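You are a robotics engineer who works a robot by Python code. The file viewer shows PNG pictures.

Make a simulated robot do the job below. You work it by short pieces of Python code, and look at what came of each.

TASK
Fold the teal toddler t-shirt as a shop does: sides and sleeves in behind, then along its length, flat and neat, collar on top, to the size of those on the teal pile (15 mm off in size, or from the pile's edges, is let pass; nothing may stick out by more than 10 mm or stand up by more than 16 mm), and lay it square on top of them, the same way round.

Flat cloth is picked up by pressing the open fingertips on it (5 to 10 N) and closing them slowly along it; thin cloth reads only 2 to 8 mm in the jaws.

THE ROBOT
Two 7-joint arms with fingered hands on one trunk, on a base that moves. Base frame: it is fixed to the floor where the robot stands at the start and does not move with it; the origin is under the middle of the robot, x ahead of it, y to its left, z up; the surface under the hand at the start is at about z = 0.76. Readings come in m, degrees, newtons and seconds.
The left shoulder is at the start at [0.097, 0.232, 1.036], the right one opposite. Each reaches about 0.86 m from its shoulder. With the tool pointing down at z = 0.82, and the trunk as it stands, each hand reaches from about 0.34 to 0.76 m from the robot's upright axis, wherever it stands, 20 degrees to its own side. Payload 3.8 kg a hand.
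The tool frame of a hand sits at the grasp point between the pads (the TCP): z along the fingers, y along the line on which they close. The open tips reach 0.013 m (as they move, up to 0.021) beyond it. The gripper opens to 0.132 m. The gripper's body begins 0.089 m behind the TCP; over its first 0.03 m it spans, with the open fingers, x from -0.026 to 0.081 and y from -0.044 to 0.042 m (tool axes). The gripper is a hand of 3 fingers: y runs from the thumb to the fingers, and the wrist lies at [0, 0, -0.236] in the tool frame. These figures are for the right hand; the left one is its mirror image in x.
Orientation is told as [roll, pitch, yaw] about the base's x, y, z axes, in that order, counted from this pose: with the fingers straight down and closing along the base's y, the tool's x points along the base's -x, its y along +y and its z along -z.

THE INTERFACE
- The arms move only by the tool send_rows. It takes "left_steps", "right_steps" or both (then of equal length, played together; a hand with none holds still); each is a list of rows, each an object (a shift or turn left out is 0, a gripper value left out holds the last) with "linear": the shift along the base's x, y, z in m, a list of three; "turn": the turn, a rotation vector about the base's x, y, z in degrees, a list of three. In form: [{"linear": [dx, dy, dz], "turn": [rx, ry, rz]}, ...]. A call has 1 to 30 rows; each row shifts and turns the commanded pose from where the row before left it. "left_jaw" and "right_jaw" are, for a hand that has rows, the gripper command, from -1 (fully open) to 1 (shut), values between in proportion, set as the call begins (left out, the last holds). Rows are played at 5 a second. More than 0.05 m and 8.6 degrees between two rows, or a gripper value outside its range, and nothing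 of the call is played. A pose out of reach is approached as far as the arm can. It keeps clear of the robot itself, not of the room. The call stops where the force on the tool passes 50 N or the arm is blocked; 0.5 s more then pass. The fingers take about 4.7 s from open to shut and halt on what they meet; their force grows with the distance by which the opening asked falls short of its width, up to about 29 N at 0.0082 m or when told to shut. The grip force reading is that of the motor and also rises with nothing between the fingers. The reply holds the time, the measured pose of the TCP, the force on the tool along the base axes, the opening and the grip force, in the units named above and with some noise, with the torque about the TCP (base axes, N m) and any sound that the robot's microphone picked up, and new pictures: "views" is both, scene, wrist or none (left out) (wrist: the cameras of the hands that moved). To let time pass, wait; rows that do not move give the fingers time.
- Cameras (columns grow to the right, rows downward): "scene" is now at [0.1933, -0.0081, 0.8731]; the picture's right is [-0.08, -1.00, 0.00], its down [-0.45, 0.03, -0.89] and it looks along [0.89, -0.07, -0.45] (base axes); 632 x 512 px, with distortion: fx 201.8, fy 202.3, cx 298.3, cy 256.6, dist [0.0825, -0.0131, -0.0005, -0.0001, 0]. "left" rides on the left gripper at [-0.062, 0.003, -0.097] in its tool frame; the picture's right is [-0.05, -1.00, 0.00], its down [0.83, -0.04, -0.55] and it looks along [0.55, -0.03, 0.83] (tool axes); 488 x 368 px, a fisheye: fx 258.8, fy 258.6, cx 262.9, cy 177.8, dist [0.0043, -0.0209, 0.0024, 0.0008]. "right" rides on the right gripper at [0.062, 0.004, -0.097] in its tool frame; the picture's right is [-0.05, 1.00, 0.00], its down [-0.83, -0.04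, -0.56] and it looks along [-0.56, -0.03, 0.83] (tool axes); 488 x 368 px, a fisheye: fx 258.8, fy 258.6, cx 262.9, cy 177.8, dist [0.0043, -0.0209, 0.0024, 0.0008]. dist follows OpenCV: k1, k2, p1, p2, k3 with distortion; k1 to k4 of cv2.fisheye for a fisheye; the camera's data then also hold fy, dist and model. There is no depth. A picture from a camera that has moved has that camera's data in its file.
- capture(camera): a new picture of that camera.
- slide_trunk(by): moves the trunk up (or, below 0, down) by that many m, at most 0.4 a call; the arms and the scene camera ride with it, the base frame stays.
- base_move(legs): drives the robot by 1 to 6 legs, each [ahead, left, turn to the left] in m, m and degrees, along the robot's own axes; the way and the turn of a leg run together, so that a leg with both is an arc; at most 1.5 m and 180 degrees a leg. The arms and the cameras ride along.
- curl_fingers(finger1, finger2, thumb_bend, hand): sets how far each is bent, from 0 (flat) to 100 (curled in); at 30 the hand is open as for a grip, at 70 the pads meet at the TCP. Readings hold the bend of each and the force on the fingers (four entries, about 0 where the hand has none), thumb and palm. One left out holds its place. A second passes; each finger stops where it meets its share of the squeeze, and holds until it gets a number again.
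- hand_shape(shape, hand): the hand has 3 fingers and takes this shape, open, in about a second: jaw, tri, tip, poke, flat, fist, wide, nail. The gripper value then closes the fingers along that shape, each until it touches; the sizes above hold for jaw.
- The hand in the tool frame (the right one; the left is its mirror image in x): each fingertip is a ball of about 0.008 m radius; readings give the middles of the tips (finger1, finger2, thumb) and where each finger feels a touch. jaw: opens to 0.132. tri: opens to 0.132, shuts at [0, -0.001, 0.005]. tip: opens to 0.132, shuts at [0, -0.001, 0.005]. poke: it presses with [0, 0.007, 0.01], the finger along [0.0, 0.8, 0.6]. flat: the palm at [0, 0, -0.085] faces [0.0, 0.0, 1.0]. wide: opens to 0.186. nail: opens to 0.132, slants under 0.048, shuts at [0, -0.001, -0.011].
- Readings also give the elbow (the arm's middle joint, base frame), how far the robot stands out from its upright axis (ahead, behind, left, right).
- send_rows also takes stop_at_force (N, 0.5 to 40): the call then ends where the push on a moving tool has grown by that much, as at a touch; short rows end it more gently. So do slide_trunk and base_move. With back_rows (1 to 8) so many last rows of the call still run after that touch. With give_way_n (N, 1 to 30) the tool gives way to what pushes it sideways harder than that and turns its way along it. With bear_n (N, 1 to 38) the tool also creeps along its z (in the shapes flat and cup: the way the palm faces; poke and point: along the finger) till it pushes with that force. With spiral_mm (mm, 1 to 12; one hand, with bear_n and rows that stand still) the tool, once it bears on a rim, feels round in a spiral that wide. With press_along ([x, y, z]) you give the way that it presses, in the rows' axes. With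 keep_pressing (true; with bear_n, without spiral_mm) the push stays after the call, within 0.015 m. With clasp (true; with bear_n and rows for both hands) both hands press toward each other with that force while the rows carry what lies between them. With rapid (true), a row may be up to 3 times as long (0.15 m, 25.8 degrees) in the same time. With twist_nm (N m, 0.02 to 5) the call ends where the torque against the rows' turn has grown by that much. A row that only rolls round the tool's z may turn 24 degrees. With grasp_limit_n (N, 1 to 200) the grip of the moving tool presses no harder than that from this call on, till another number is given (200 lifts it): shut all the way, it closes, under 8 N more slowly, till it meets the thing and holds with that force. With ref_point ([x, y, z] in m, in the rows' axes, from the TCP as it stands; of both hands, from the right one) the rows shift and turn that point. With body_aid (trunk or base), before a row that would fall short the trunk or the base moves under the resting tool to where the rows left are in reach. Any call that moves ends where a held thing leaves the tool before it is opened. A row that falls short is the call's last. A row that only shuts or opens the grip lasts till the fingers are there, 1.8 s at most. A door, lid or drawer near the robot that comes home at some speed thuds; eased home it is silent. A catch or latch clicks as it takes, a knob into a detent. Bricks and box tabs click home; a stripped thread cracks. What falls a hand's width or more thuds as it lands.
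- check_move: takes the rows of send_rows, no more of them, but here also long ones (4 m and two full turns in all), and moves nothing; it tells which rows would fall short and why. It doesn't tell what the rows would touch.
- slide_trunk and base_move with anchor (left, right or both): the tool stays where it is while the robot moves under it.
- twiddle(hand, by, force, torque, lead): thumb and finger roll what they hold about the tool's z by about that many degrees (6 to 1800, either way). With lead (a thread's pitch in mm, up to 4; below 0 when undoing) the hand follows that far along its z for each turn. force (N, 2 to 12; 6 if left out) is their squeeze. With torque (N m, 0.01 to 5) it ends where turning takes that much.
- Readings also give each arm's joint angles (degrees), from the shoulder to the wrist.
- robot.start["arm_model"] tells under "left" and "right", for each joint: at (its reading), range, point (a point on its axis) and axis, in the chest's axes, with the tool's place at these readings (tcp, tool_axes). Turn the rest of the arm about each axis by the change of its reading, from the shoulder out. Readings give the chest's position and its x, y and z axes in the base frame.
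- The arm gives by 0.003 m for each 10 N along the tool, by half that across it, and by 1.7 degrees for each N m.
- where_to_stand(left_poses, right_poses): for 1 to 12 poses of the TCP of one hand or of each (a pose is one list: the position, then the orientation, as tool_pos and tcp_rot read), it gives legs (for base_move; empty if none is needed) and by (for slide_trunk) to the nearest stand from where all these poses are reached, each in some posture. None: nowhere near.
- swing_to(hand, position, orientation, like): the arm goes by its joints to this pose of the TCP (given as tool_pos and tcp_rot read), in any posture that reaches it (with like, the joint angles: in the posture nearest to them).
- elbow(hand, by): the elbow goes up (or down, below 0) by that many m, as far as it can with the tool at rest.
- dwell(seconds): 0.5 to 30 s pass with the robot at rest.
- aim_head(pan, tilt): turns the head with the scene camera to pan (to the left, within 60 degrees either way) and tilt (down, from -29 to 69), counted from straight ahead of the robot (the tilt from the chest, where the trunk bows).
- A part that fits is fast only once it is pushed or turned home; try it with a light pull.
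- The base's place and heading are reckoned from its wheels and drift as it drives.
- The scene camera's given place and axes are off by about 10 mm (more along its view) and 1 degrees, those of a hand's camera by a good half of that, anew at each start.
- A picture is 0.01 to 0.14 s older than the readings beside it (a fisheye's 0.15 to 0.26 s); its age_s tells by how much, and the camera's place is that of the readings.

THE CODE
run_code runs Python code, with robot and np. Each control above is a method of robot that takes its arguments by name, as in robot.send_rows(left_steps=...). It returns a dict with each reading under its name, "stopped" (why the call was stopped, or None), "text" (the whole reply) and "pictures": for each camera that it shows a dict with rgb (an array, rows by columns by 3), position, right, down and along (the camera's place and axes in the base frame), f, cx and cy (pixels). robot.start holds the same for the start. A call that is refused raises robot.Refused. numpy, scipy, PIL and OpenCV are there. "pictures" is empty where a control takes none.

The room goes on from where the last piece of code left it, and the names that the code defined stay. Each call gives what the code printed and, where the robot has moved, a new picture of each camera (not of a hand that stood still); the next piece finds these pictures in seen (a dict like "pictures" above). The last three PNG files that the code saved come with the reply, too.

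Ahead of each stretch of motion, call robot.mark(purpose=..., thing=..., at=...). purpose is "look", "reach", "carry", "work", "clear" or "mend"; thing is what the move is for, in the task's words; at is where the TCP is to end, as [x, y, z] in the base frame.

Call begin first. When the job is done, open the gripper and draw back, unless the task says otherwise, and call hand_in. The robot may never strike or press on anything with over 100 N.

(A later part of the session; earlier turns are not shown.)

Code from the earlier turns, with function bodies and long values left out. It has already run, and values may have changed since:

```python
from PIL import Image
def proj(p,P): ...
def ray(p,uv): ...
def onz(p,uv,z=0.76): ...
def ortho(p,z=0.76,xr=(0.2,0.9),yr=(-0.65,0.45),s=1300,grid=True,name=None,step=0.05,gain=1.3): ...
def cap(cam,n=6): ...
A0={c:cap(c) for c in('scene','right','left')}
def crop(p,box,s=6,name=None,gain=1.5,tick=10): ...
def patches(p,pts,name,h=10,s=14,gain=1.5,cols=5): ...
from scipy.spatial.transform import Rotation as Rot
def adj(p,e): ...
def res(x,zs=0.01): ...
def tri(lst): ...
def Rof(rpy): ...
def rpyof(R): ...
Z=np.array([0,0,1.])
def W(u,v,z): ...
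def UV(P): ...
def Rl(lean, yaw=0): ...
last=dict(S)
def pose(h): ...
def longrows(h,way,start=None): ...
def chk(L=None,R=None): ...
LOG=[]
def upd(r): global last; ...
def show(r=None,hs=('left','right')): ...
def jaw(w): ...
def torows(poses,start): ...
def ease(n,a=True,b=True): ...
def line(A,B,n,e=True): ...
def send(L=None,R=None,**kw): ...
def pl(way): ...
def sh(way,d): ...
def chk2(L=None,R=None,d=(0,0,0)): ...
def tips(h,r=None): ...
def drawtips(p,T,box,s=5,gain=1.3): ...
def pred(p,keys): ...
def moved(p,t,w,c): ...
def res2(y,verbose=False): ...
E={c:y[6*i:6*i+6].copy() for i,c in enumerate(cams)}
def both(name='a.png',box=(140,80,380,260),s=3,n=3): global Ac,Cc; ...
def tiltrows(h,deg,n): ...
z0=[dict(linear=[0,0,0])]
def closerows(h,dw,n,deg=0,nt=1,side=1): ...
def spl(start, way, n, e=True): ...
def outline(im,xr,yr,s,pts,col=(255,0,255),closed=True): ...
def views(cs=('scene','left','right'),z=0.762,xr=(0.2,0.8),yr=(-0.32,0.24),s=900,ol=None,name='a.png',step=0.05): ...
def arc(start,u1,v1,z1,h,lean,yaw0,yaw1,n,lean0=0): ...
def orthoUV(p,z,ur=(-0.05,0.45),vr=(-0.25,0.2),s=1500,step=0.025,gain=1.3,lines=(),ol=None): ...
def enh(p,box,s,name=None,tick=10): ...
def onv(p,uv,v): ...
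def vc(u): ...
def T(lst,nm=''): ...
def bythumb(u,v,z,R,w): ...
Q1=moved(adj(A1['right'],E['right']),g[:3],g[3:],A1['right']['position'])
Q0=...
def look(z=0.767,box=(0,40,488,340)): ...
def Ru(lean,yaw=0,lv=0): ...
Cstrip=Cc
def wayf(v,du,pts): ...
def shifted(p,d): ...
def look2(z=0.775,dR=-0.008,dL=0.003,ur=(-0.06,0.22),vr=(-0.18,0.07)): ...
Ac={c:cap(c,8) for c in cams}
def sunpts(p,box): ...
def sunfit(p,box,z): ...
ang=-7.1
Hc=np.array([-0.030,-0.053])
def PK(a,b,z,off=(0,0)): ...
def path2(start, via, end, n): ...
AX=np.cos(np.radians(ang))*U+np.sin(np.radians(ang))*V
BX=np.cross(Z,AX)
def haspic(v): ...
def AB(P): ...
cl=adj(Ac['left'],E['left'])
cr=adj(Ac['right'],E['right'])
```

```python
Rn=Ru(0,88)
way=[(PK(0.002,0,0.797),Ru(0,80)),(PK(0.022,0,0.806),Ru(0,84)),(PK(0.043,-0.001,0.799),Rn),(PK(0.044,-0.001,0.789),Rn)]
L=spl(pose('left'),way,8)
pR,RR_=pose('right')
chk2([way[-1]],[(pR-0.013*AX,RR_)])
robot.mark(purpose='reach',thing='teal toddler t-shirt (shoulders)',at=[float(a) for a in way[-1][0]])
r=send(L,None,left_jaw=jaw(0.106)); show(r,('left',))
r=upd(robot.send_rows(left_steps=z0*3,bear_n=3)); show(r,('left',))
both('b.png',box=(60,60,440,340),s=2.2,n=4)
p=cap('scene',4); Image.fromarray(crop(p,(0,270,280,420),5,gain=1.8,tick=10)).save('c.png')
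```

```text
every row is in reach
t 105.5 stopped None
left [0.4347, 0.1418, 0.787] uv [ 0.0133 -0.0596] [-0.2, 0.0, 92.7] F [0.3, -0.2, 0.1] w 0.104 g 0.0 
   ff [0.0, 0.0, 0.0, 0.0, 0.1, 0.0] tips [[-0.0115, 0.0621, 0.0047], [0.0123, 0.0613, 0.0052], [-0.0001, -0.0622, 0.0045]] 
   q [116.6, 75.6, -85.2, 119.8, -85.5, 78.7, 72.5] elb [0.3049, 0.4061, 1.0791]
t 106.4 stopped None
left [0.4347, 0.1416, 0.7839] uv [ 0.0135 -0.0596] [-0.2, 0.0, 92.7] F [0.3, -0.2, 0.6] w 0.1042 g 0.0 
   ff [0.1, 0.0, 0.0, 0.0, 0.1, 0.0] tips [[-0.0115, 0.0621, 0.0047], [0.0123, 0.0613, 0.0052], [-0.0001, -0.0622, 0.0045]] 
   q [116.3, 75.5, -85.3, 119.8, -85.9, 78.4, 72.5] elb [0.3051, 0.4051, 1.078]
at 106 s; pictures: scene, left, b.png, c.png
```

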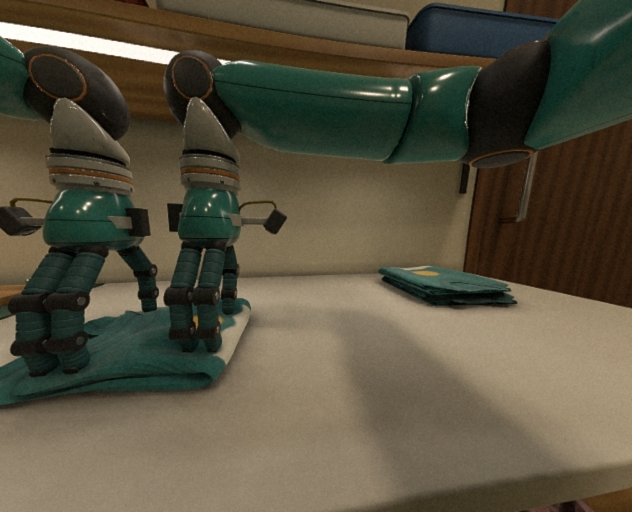

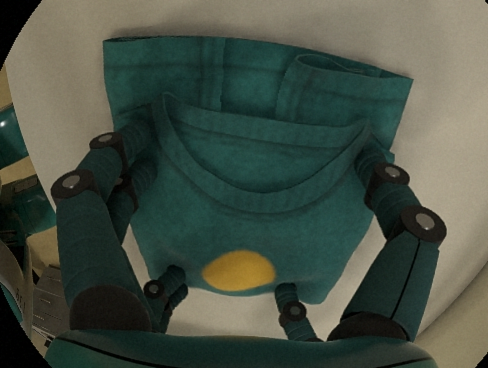

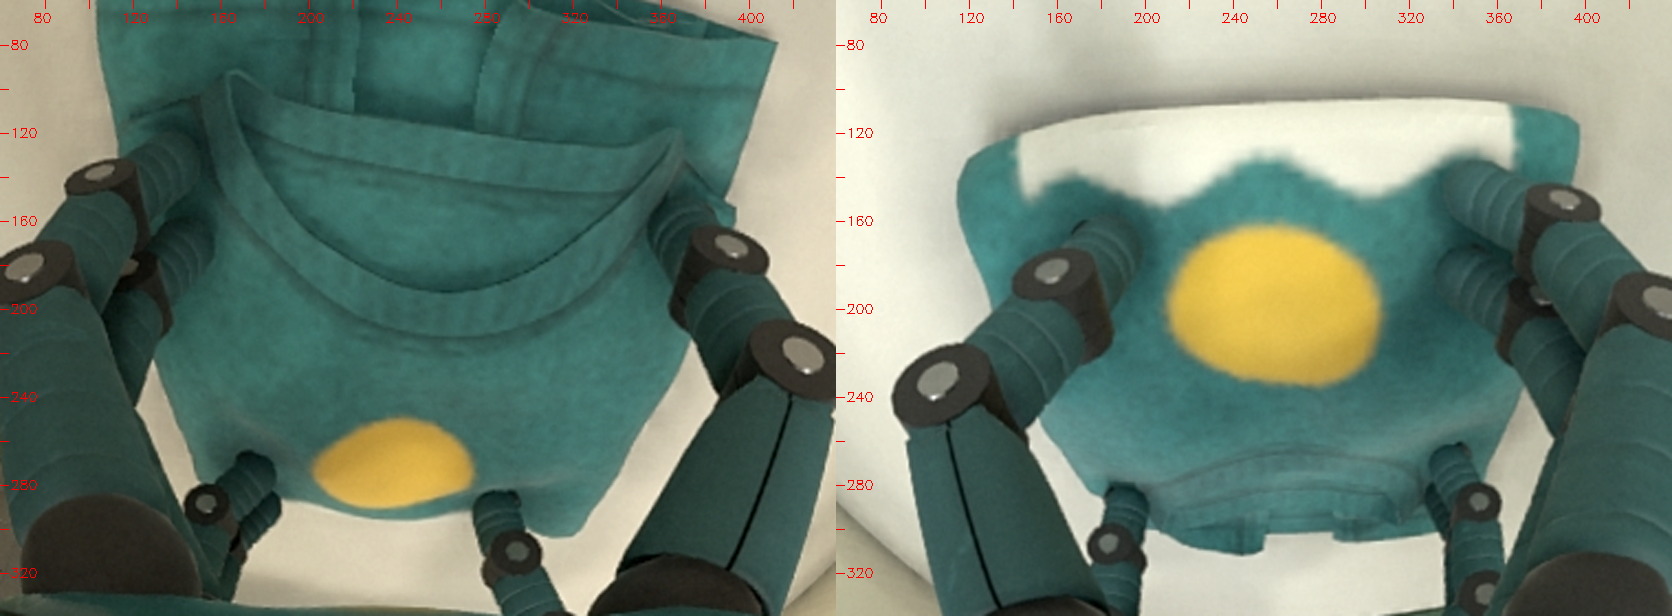

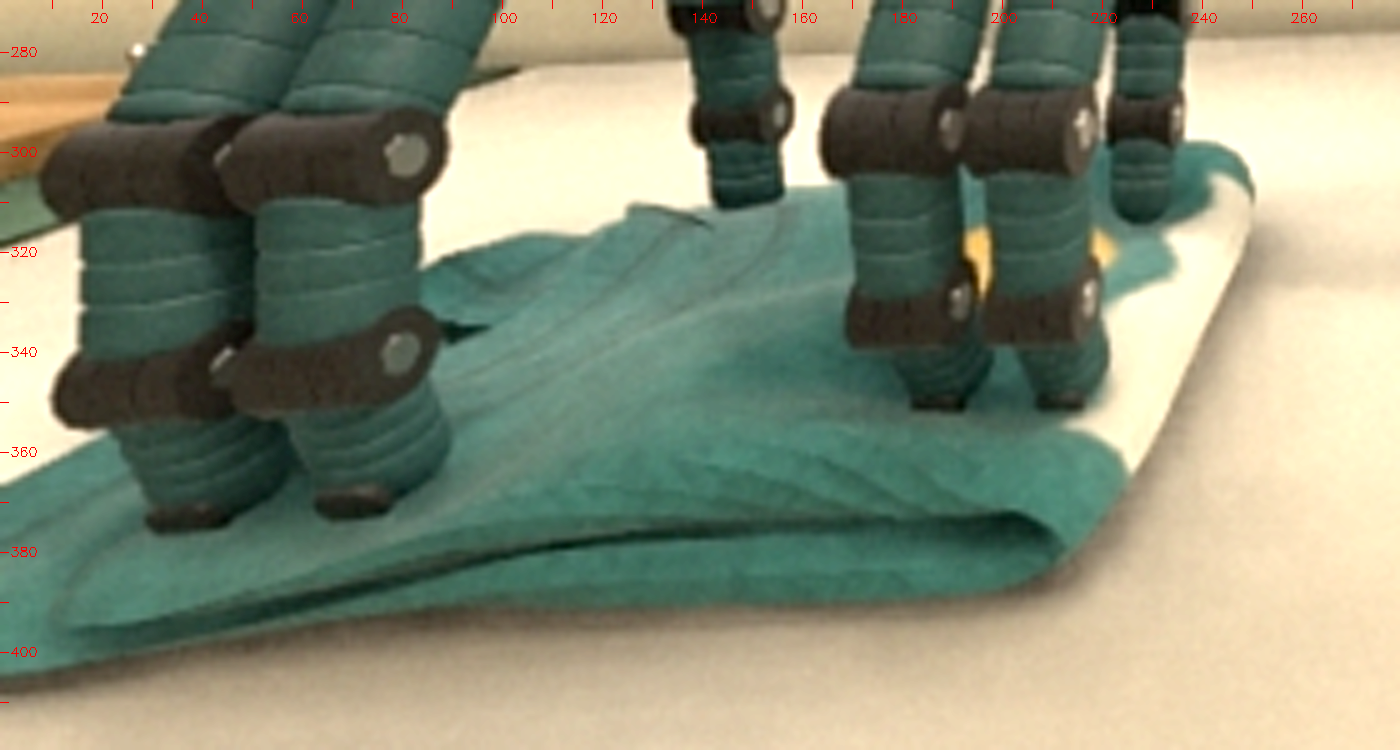

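```python
cl=adj(Ac['left'],E['left']); cr=adj(Ac['right'],E['right'])
for z in (0.772,0.777,0.782):
    print(z,np.round(AB(onz(cl,np.array([(118,115),(165,92),(262,118),(365,118),(393,154)]),z))*1000).tolist())
print('hem',np.round(AB(onz(cl,np.array([(103,39),(250,39),(412,79)]),0.7615))*1000).tolist())
print('tips',np.round(AB(tips('left'))*1000).tolist(),np.round(AB(tips('right'))*1000).tolist())
print('fold',np.round(AB(onz(cr,np.array([(143,121),(200,110),(260,106),(320,104),(367,107)]),0.768))*1000).tolist())
Image.fromarray(crop(Ac['left'],(90,25,430,225),4.3,gain=1.9,tick=20)).save('a.png')
print(last['left_chest'] if 'left_chest' in last else [k for k in last.keys()])
```

```text
0.772 [[29.0, -77.0], [15.0, -49.0], [24.0, 1.0], [15.0, 54.0], [33.0, 79.0]]
0.777 [[27.0, -74.0], [14.0, -47.0], [22.0, 1.0], [14.0, 52.0], [31.0, 76.0]]
0.782 [[25.0, -71.0], [12.0, -45.0], [20.0, 0.0], [12.0, 49.0], [28.0, 72.0]]
hem [[-13.0, -91.0], [-13.0, -10.0], [-12.0, 82.0]]
tips [[38.0, -64.0], [62.0, -61.0], [38.0, 61.0]] [[184.0, -45.0], [160.0, -45.0], [171.0, 40.0]]
fold [[197.0, 65.0], [200.0, 31.0], [200.0, 0.0], [200.0, -31.0], [199.0, -57.0]]
['stopped', 'text', 'time_s', 'left_tool_pos', 'left_tcp_rot', 'left_contact_force', 'left_wrist_torque', 'left_grip_width', 'left_grip_force', 'left_shape', 'left_bend', 'left_finger forces', 'left_fingertips', 'left_joint angles', 'left_elbow', 'right_tool_pos', 'right_tcp_rot', 'right_contact_force', 'right_wrist_torque', 'right_grip_width', 'right_grip_force', 'right_shape', 'right_bend', 'right_finger forces', 'right_fingertips', 'right_joint angles', 'right_elbow', 'trunk travel left (down, up)', 'robot x, y, heading', 'stands out', 'chest position', 'chest axes', 'head pan, tilt', 'pictures', 'arm_model', "left joints allow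 a turn about the tool's z of", "right joints allow a turn about the tool's z of", 'left_mean force', 'right_mean force', 'left_touch', 'right_touch', 'stopped in row 5 (right hand)', 'right hand out of reach, approached as far as the arm can', 'stopped in row 3 (right hand)']
at 106 s; pictures: a.png
```

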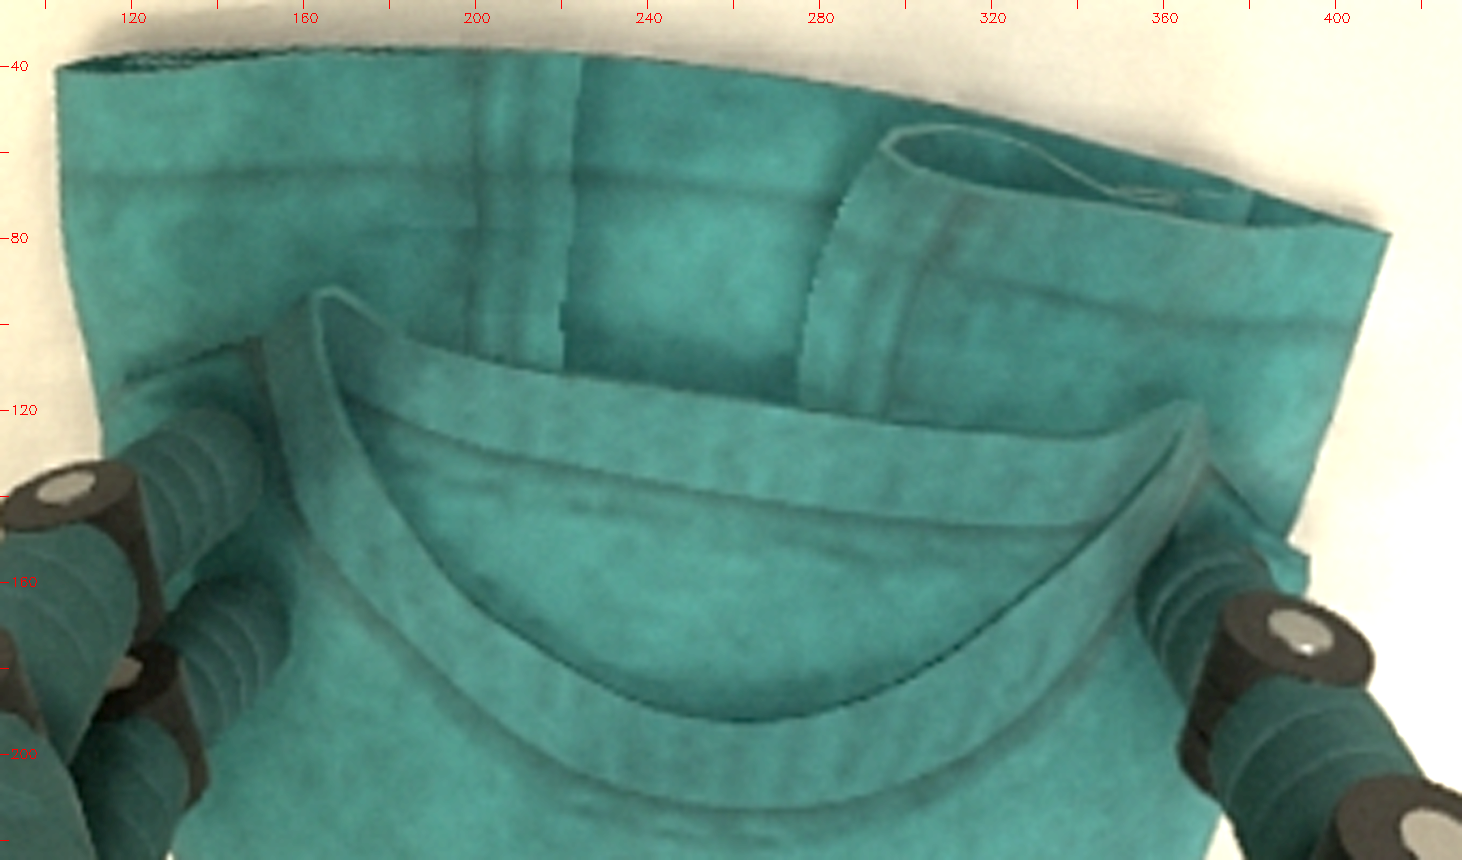

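```python
pL,RL_=pose('left'); pR,RR_=pose('right')
tL=pL.copy(); tL[2]=0.7795
t2=pR-0.020*AX; t2[2]=0.7865
R2=Rot.from_rotvec(BX*np.radians(4)).as_matrix()@RR_
print('wrist goes',np.round(AB(t2-0.236*R2[:,2])-AB(t2),3))
chk2([(tL,RL_)],[(t2,R2)])
robot.mark(purpose='work',thing='teal toddler t-shirt (roll the fold so the collar meets the hem)',at=[float(a) for a in t2])
L=line(pose('left'),(tL,RL_),2)+[(tL,RL_)]*6
Rr=[(pR,RR_)]+line((pR,RR_),(t2,R2),6)+[(t2,R2)]
r=send(L,Rr); show(r)
both('b.png',box=(60,20,440,340),s=2.2,n=4)
p=cap('scene',4); Image.fromarray(crop(p,(0,270,280,420),5,gain=1.8,tick=10)).save('c.png')
```

```text
wrist goes [0.016 0.001]
   every row is in reach
t 108.5 stopped None
left [0.4347, 0.1416, 0.7804] uv [ 0.0135 -0.0596] [0.1, 0.0, 92.7] F [0.0, 0.3, 3.6] w 0.1067 g 0.1 
   ff [0.0, 0.0, 0.1, 0.0, 0.1, 0.0] tips [[-0.0114, 0.0613, 0.0063], [0.0123, 0.0613, 0.0052], [-0.0001, -0.0622, 0.0045]] 
   q [115.8, 75.2, -85.4, 119.5, -86.0, 78.2, 72.4] elb [0.3061, 0.4051, 1.0761]
right [0.4306, 0.0348, 0.786] uv [ 0.1195 -0.0727] [0.0, -3.9, 87.8] F [-0.4, -0.8, 0.8] w 0.0695 g 0.0 
   ff [0.1, 0.1, 0.0, 0.0, 0.1, 0.0] tips [[0.0128, 0.0429, 0.0047], [-0.0118, 0.0429, 0.0058], [-0.0002, -0.0439, 0.0045]] 
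   q [114.5, 28.8, -70.9, 93.5, 85.9, -89.5, -88.7] elb [0.3961, -0.2779, 1.006]
at 109 s; pictures: scene, right, left, b.png, c.png
```

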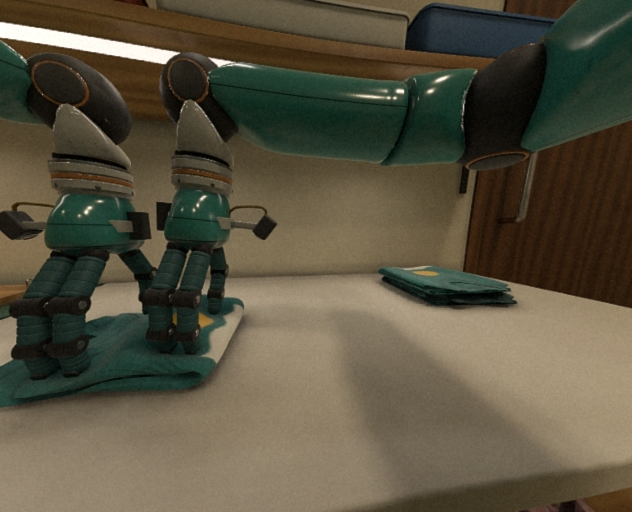

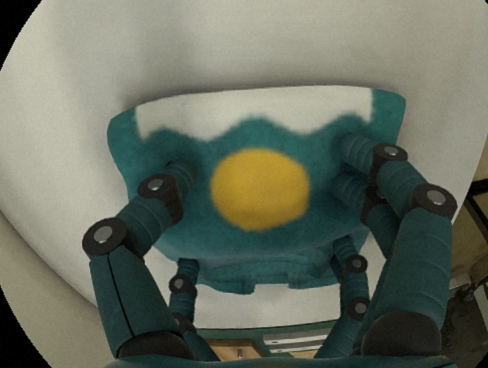

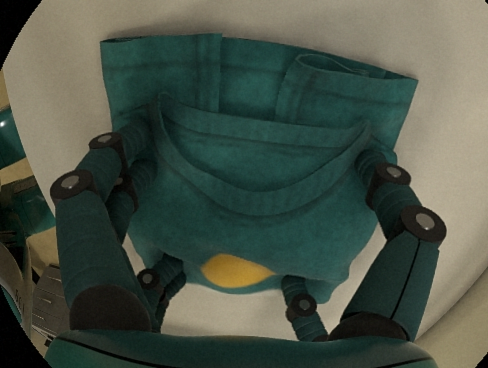

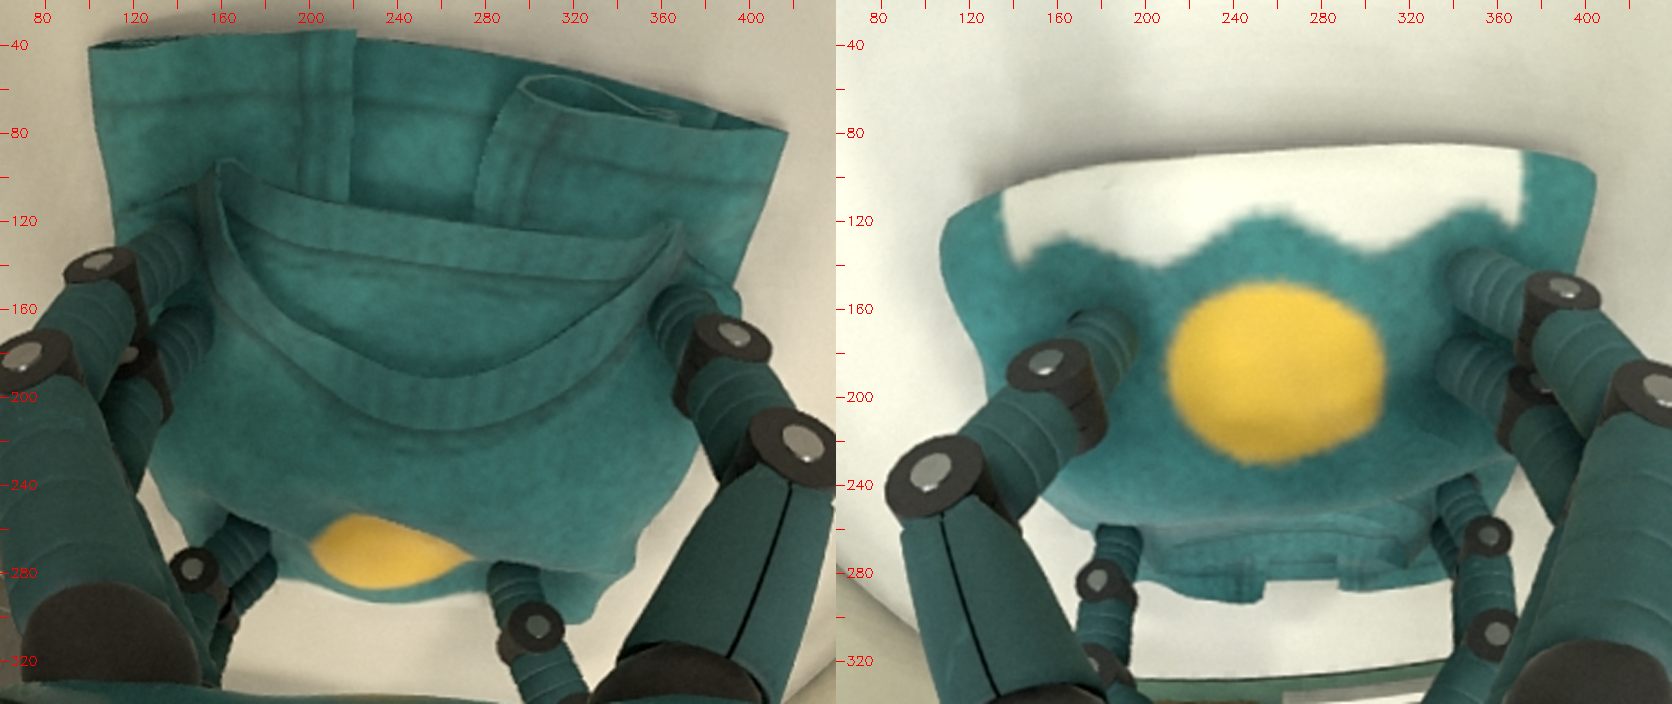

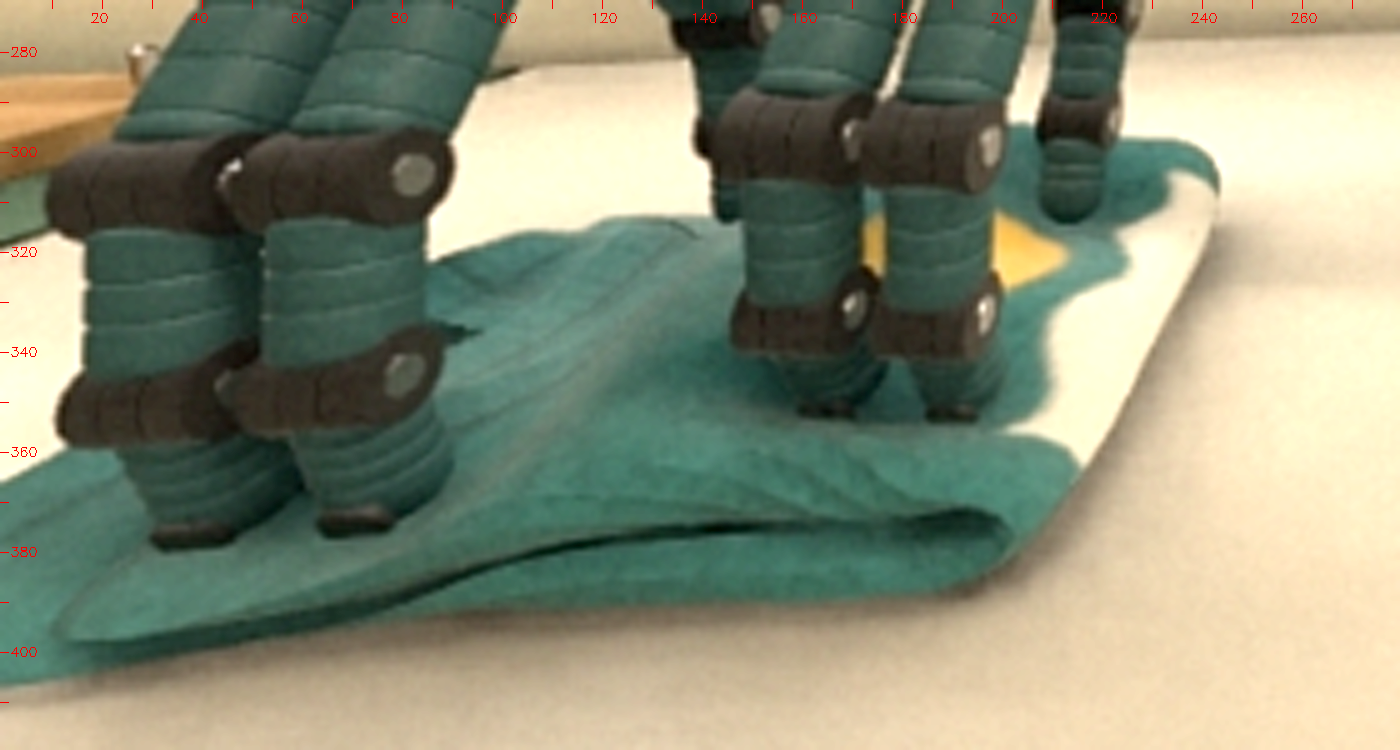

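```python
pL,RL_=pose('left'); pR,RR_=pose('right')
tL=pL-0.020*AX; tL[2]=0.7816
robot.mark(purpose='work',thing='teal toddler t-shirt (draw the collar to the hem)',at=[float(a) for a in tL])
t1=pR.copy(); t1[2]=0.7825
r=send(None,line((pR,RR_),(t1,RR_),2)+[(t1,RR_)]*2,bear_n=5); show(r,('right',))
s=pL.copy(); s[2]=0.7816
r=send([(s,RL_)]+line((s,RL_),(tL,RL_),6)+[(tL,RL_)],None); show(r)
both('b.png',box=(60,20,440,340),s=2.2,n=4)
p=cap('scene',4); Image.fromarray(crop(p,(0,270,280,420),5,gain=1.8,tick=10)).save('c.png')
```

```text
t 109.8 stopped None
right [0.4305, 0.0348, 0.7812] uv [ 0.1195 -0.0728] [0.0, -3.9, 87.8] F [0.3, -1.0, 3.8] w 0.0695 g 0.1 
   ff [0.0, 0.0, 0.1, 0.0, 0.0, 0.0] tips [[0.0128, 0.0429, 0.0047], [-0.0118, 0.0429, 0.0058], [-0.0002, -0.0439, 0.0045]] 
   q [114.1, 28.6, -71.2, 93.4, 85.4, -89.2, -88.8] elb [0.396, -0.278, 1.0031]
t 111.9 stopped None
left [0.435, 0.1611, 0.7811] uv [-0.0059 -0.0577] [0.0, 0.0, 92.8] F [0.0, -1.1, 1.7] w 0.106 g 0.0 
   ff [0.0, 0.0, 0.0, 0.0, 0.0, 0.1] tips [[-0.0116, 0.0605, 0.0046], [0.0123, 0.0613, 0.0052], [-0.0001, -0.0622, 0.0045]] 
   q [115.0, 78.4, -85.1, 119.9, -85.9, 78.0, 69.6] elb [0.2931, 0.4178, 1.077]
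right [0.4305, 0.0349, 0.7811] uv [ 0.1194 -0.0727] [0.1, -4.0, 87.8] F [0.4, -0.2, 4.3] w 0.0705 g 0.1 
   ff [0.1, 0.0, 0.0, 0.1, 0.0, 0.0] tips [[0.0128, 0.0429, 0.0047], [-0.0121, 0.0432, 0.0051], [-0.0002, -0.0439, 0.0045]] 
   q [114.1, 28.6, -71.2, 93.5, 85.4, -89.1, -88.8] elb [0.396, -0.278, 1.0031]
at 112 s; pictures: scene, right, left, b.png, c.png
```

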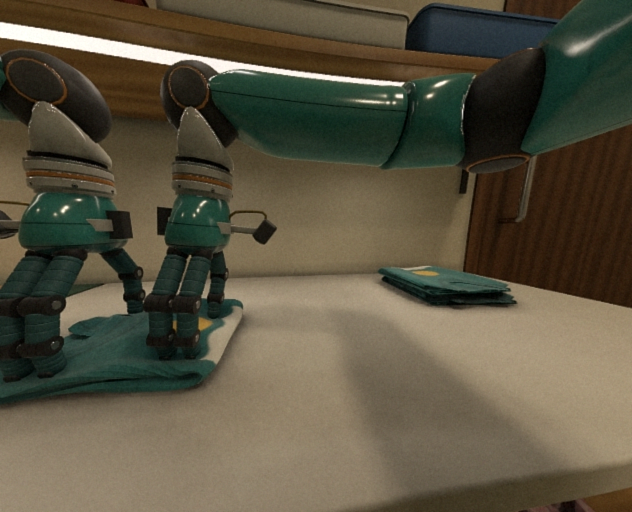

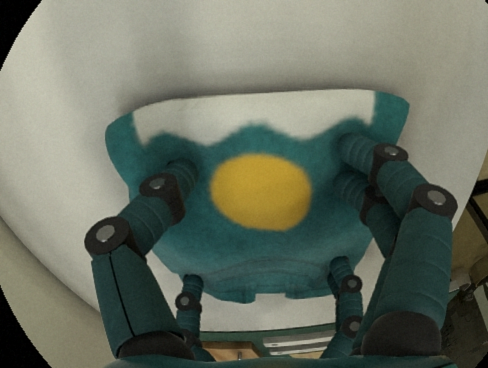

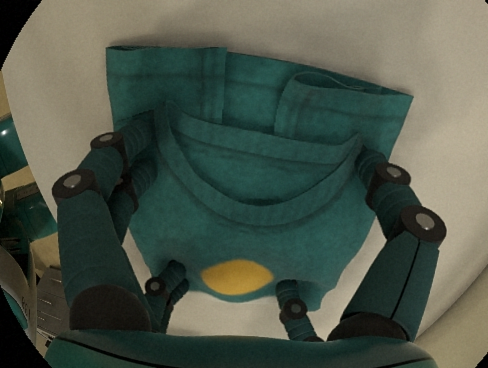

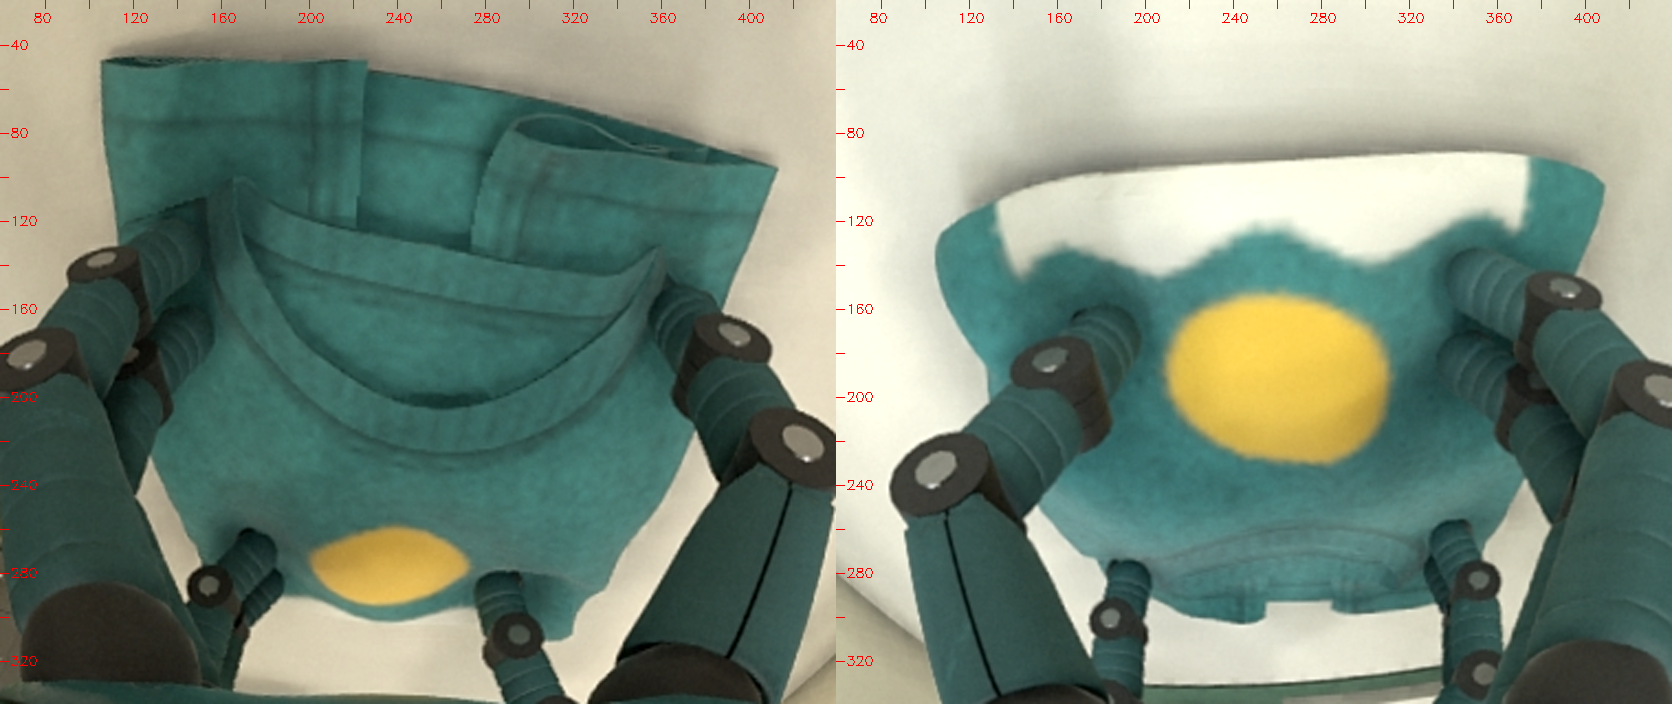

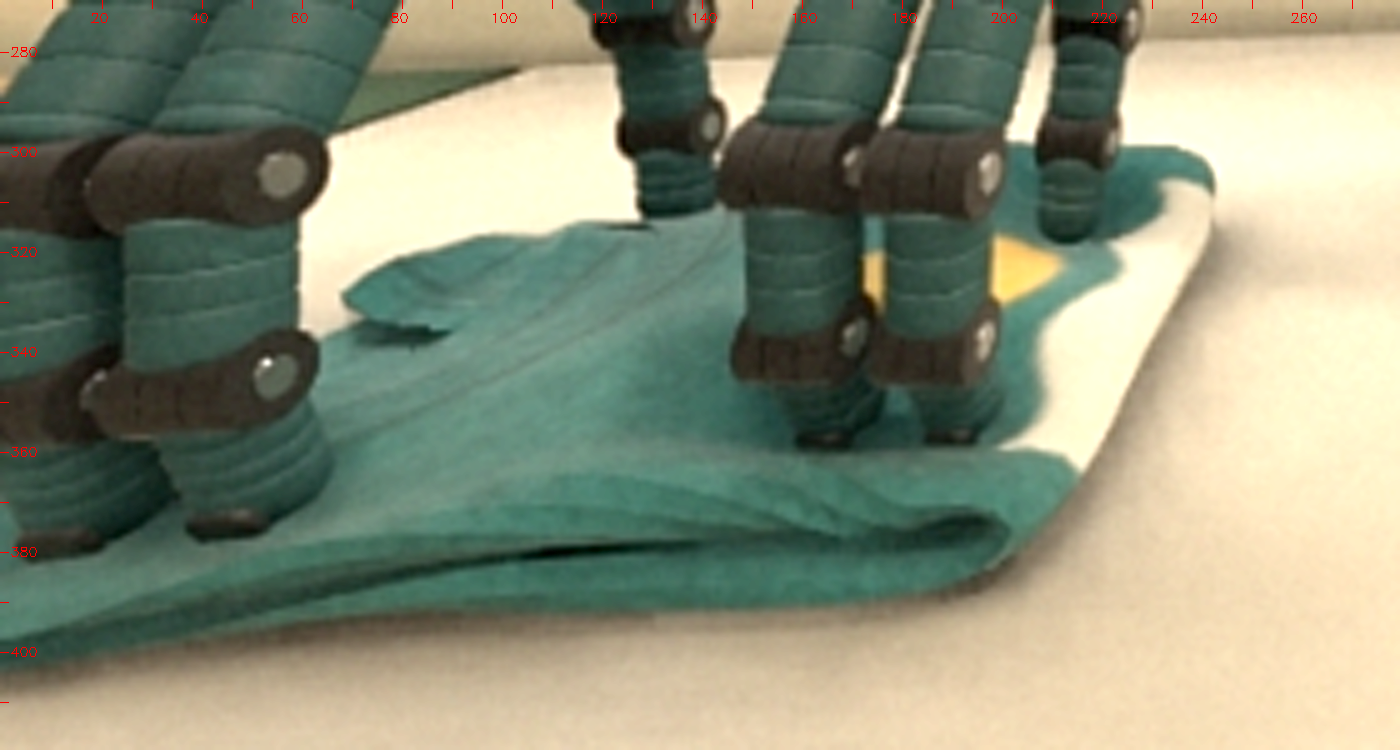

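```python
cl=adj(Ac['left'],E['left']); cr=adj(Ac['right'],E['right'])
for z in (0.772,0.777):
    print(z,np.round(AB(onz(cl,np.array([(166,100),(262,131),(360,132)]),z))*1000).tolist())
print('hem',np.round(AB(onz(cl,np.array([(106,46),(250,54),(412,96)]),0.7615))*1000).tolist())
print('tips',np.round(AB(tips('left'))*1000).tolist(),np.round(AB(tips('right'))*1000).tolist())
print('fold',np.round(AB(onz(cr,np.array([(133,111),(200,96),(260,92),(320,89),(375,90)]),0.768))*1000).tolist())
for z in (0.775,0.78):
    s=sunfit(cr,(200,145,320,240),z); print(z,s,np.round(AB(W(s[0]/1000,s[1]/1000,z))*1000))
Image.fromarray(crop(Ac['left'],(90,25,430,245),4.3,gain=1.9,tick=20)).save('a.png')
Image.fromarray(crop(p,(0,340,240,415),6,gain=2.2,tick=10)).save('c.png')
```

```text
0.772 [[-1.0, -48.0], [10.0, 1.0], [3.0, 52.0]]
0.777 [[-3.0, -46.0], [8.0, 1.0], [1.0, 49.0]]
hem [[-28.0, -88.0], [-25.0, -10.0], [-22.0, 83.0]]
tips [[18.0, -63.0], [42.0, -62.0], [19.0, 60.0]] [[163.0, -44.0], [138.0, -44.0], [150.0, 43.0]]
fold [[186.0, 65.0], [189.0, 29.0], [189.0, 1.0], [190.0, -27.0], [190.0, -55.0]]
0.775 [100.3 -66.9  53.   60.3 123.2] [131.   2.]
0.78 [104.8 -67.7  50.5  57.5 123.2] [136.   2.]
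at 112 s; pictures: a.png, c.png
```

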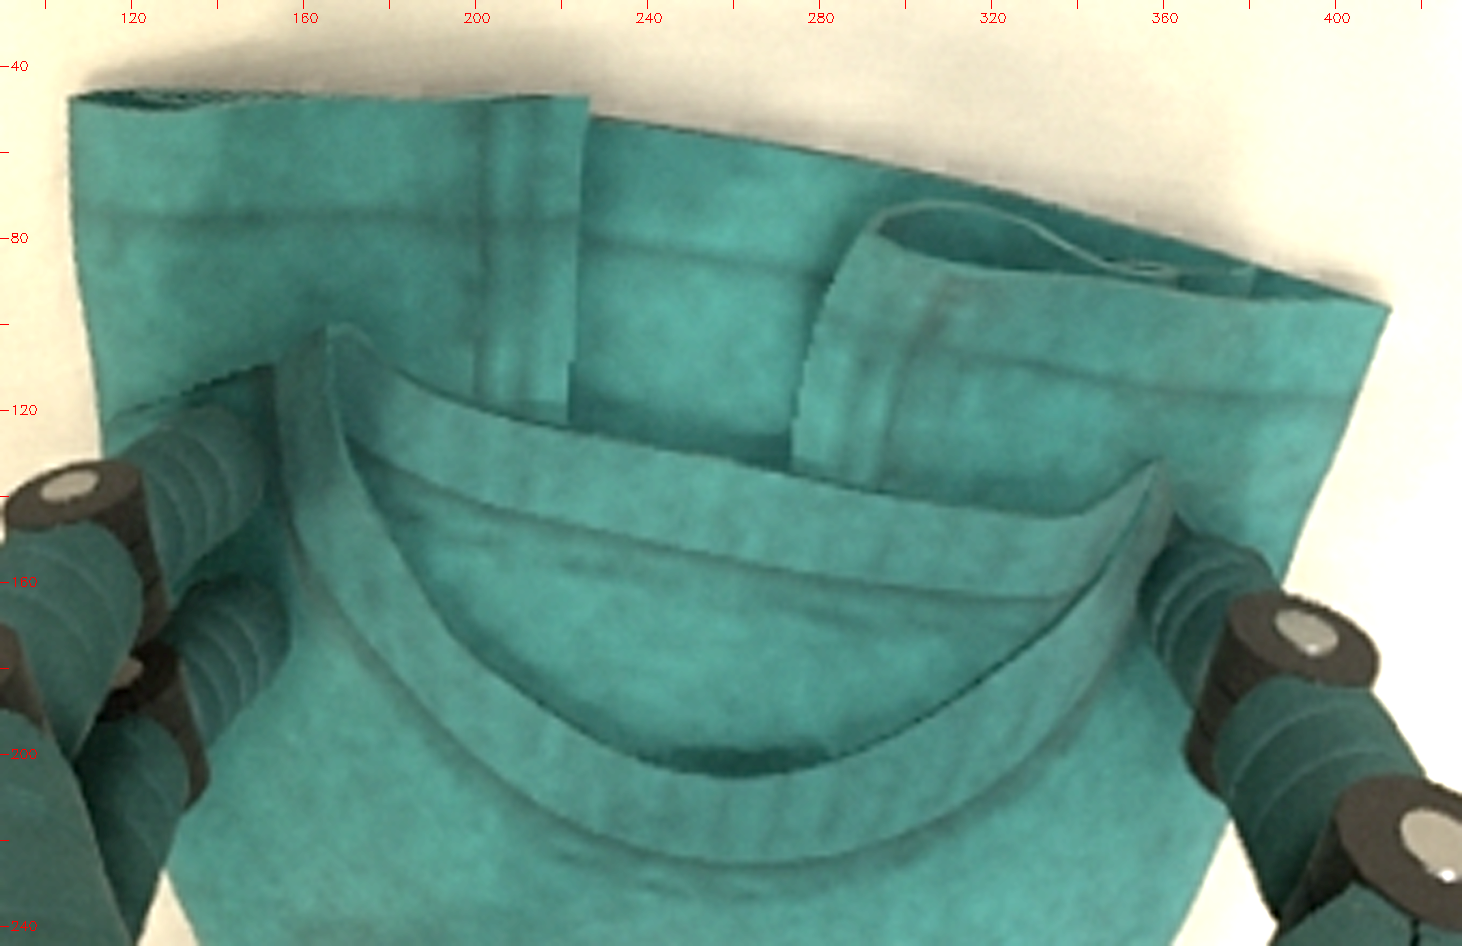

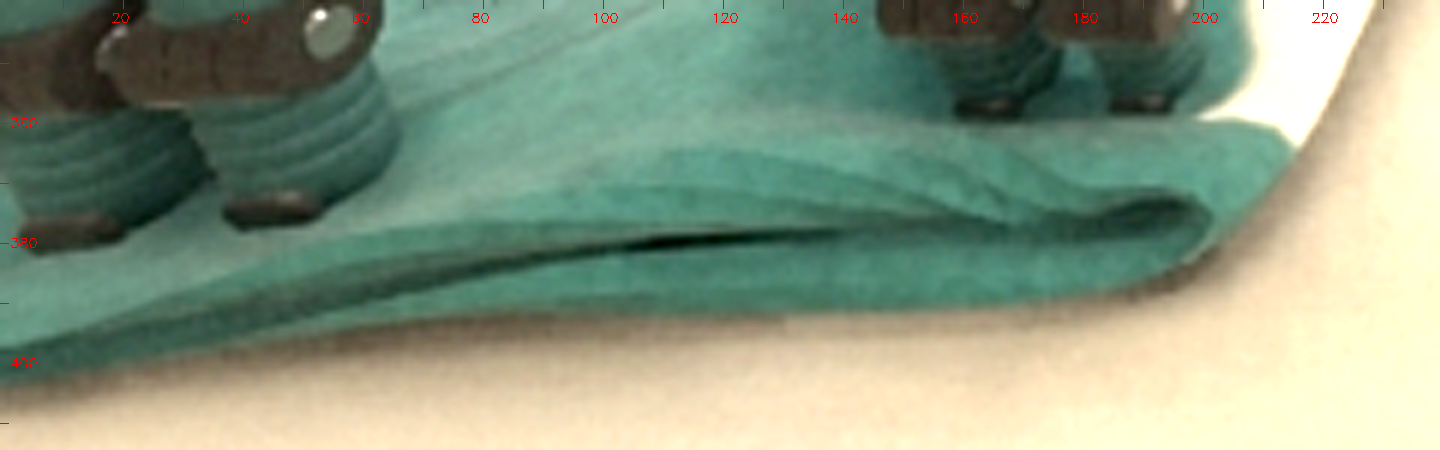

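```python
pL,RL_=pose('left'); pR,RR_=pose('right')
def tiltR(yaw,ta,tb=0):  # ta: wrist toward +a, tb: wrist toward +b
    return Rot.from_rotvec(BX*np.radians(ta)).as_matrix()@Rot.from_rotvec(-AX*np.radians(tb)).as_matrix()@Ru(0,yaw)
wj=0.084
tl=np.array([[0.0125,0.008+wj/2,0.005],[-0.012,0.008+wj/2,0.005],[0,-0.009-wj/2,0.0045]])
R3=tiltR(76,12,1.6)
print(np.round(tl@R3.T@np.array([AX,BX,Z]).T*1000,1))
mid=(tl[0]+tl[2])/2
def bymid(a,b,zb,R): return (PK(a,b,zb+0.008)-R@mid,R)
c0=bymid(0.179,0.003,0.7745,R3); c1=bymid(0.155,0.003,0.776,R3)
print(c0[0],c1[0])
up=pR.copy(); up[2]=0.798
hov=(c0[0]+[0,0,0.014],R3)
Rr=spl((pR,RR_),[(up+0.004*AX,tiltR(81,6)),hov,c0],7)+line(c0,c1,6)+[c1]
tL=pL.copy(); tL[2]=0.7792
L=line((pL,RL_),(tL,RL_),2)+[(tL,RL_)]*(len(Rr)-2)
chk2([(tL,RL_)]*2,[c0,c1])
robot.mark(purpose='work',thing='teal toddler t-shirt (roll the fold so the collar meets the hem)',at=[float(a) for a in c1[0]])
r=send(L,Rr,right_jaw=jaw(wj)); show(r)
both('b.png',box=(60,20,440,340),s=2.2,n=4)
p=cap('scene',4); Image.fromarray(crop(p,(0,270,280,420),5,gain=1.8,tick=10)).save('c.png')
```

```text
[[  5.5 -51.3  -4.8]
 [-18.3 -48.3   0.2]
 [  4.8  50.5  -7.1]]
[0.43408259 0.01160618 0.78843997] [0.43504576 0.03558684 0.78993997]
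   every row is in reach
t 114.8 stopped None
left [0.4352, 0.1616, 0.7799] uv [-0.0064 -0.0575] [0.3, 0.1, 92.9] F [-0.3, -0.8, 3.2] w 0.1057 g 0.1 
   ff [0.1, 0.0, 0.0, 0.0, 0.1, 0.1] tips [[-0.0116, 0.0605, 0.0046], [0.0123, 0.0613, 0.0052], [-0.0001, -0.0622, 0.0045]] 
   q [114.7, 78.3, -85.1, 119.6, -85.7, 78.0, 69.4] elb [0.2928, 0.4182, 1.0761]
right [0.4352, 0.0355, 0.7882] uv [ 0.1192 -0.068 ] [2.8, -11.6, 80.5] F [-0.3, -0.2, 0.3] w 0.082 g 0.1 
   ff [0.0, 0.0, 0.0, 0.1, 0.1, 0.1] tips [[0.0118, 0.0499, 0.0051], [-0.0123, 0.0504, 0.0054], [-0.0001, -0.0506, 0.0039]] 
   q [110.2, 32.9, -66.9, 97.0, 85.1, -84.5, -83.8] elb [0.3941, -0.307, 0.9899]
at 115 s; pictures: scene, right, b.png, c.png
```

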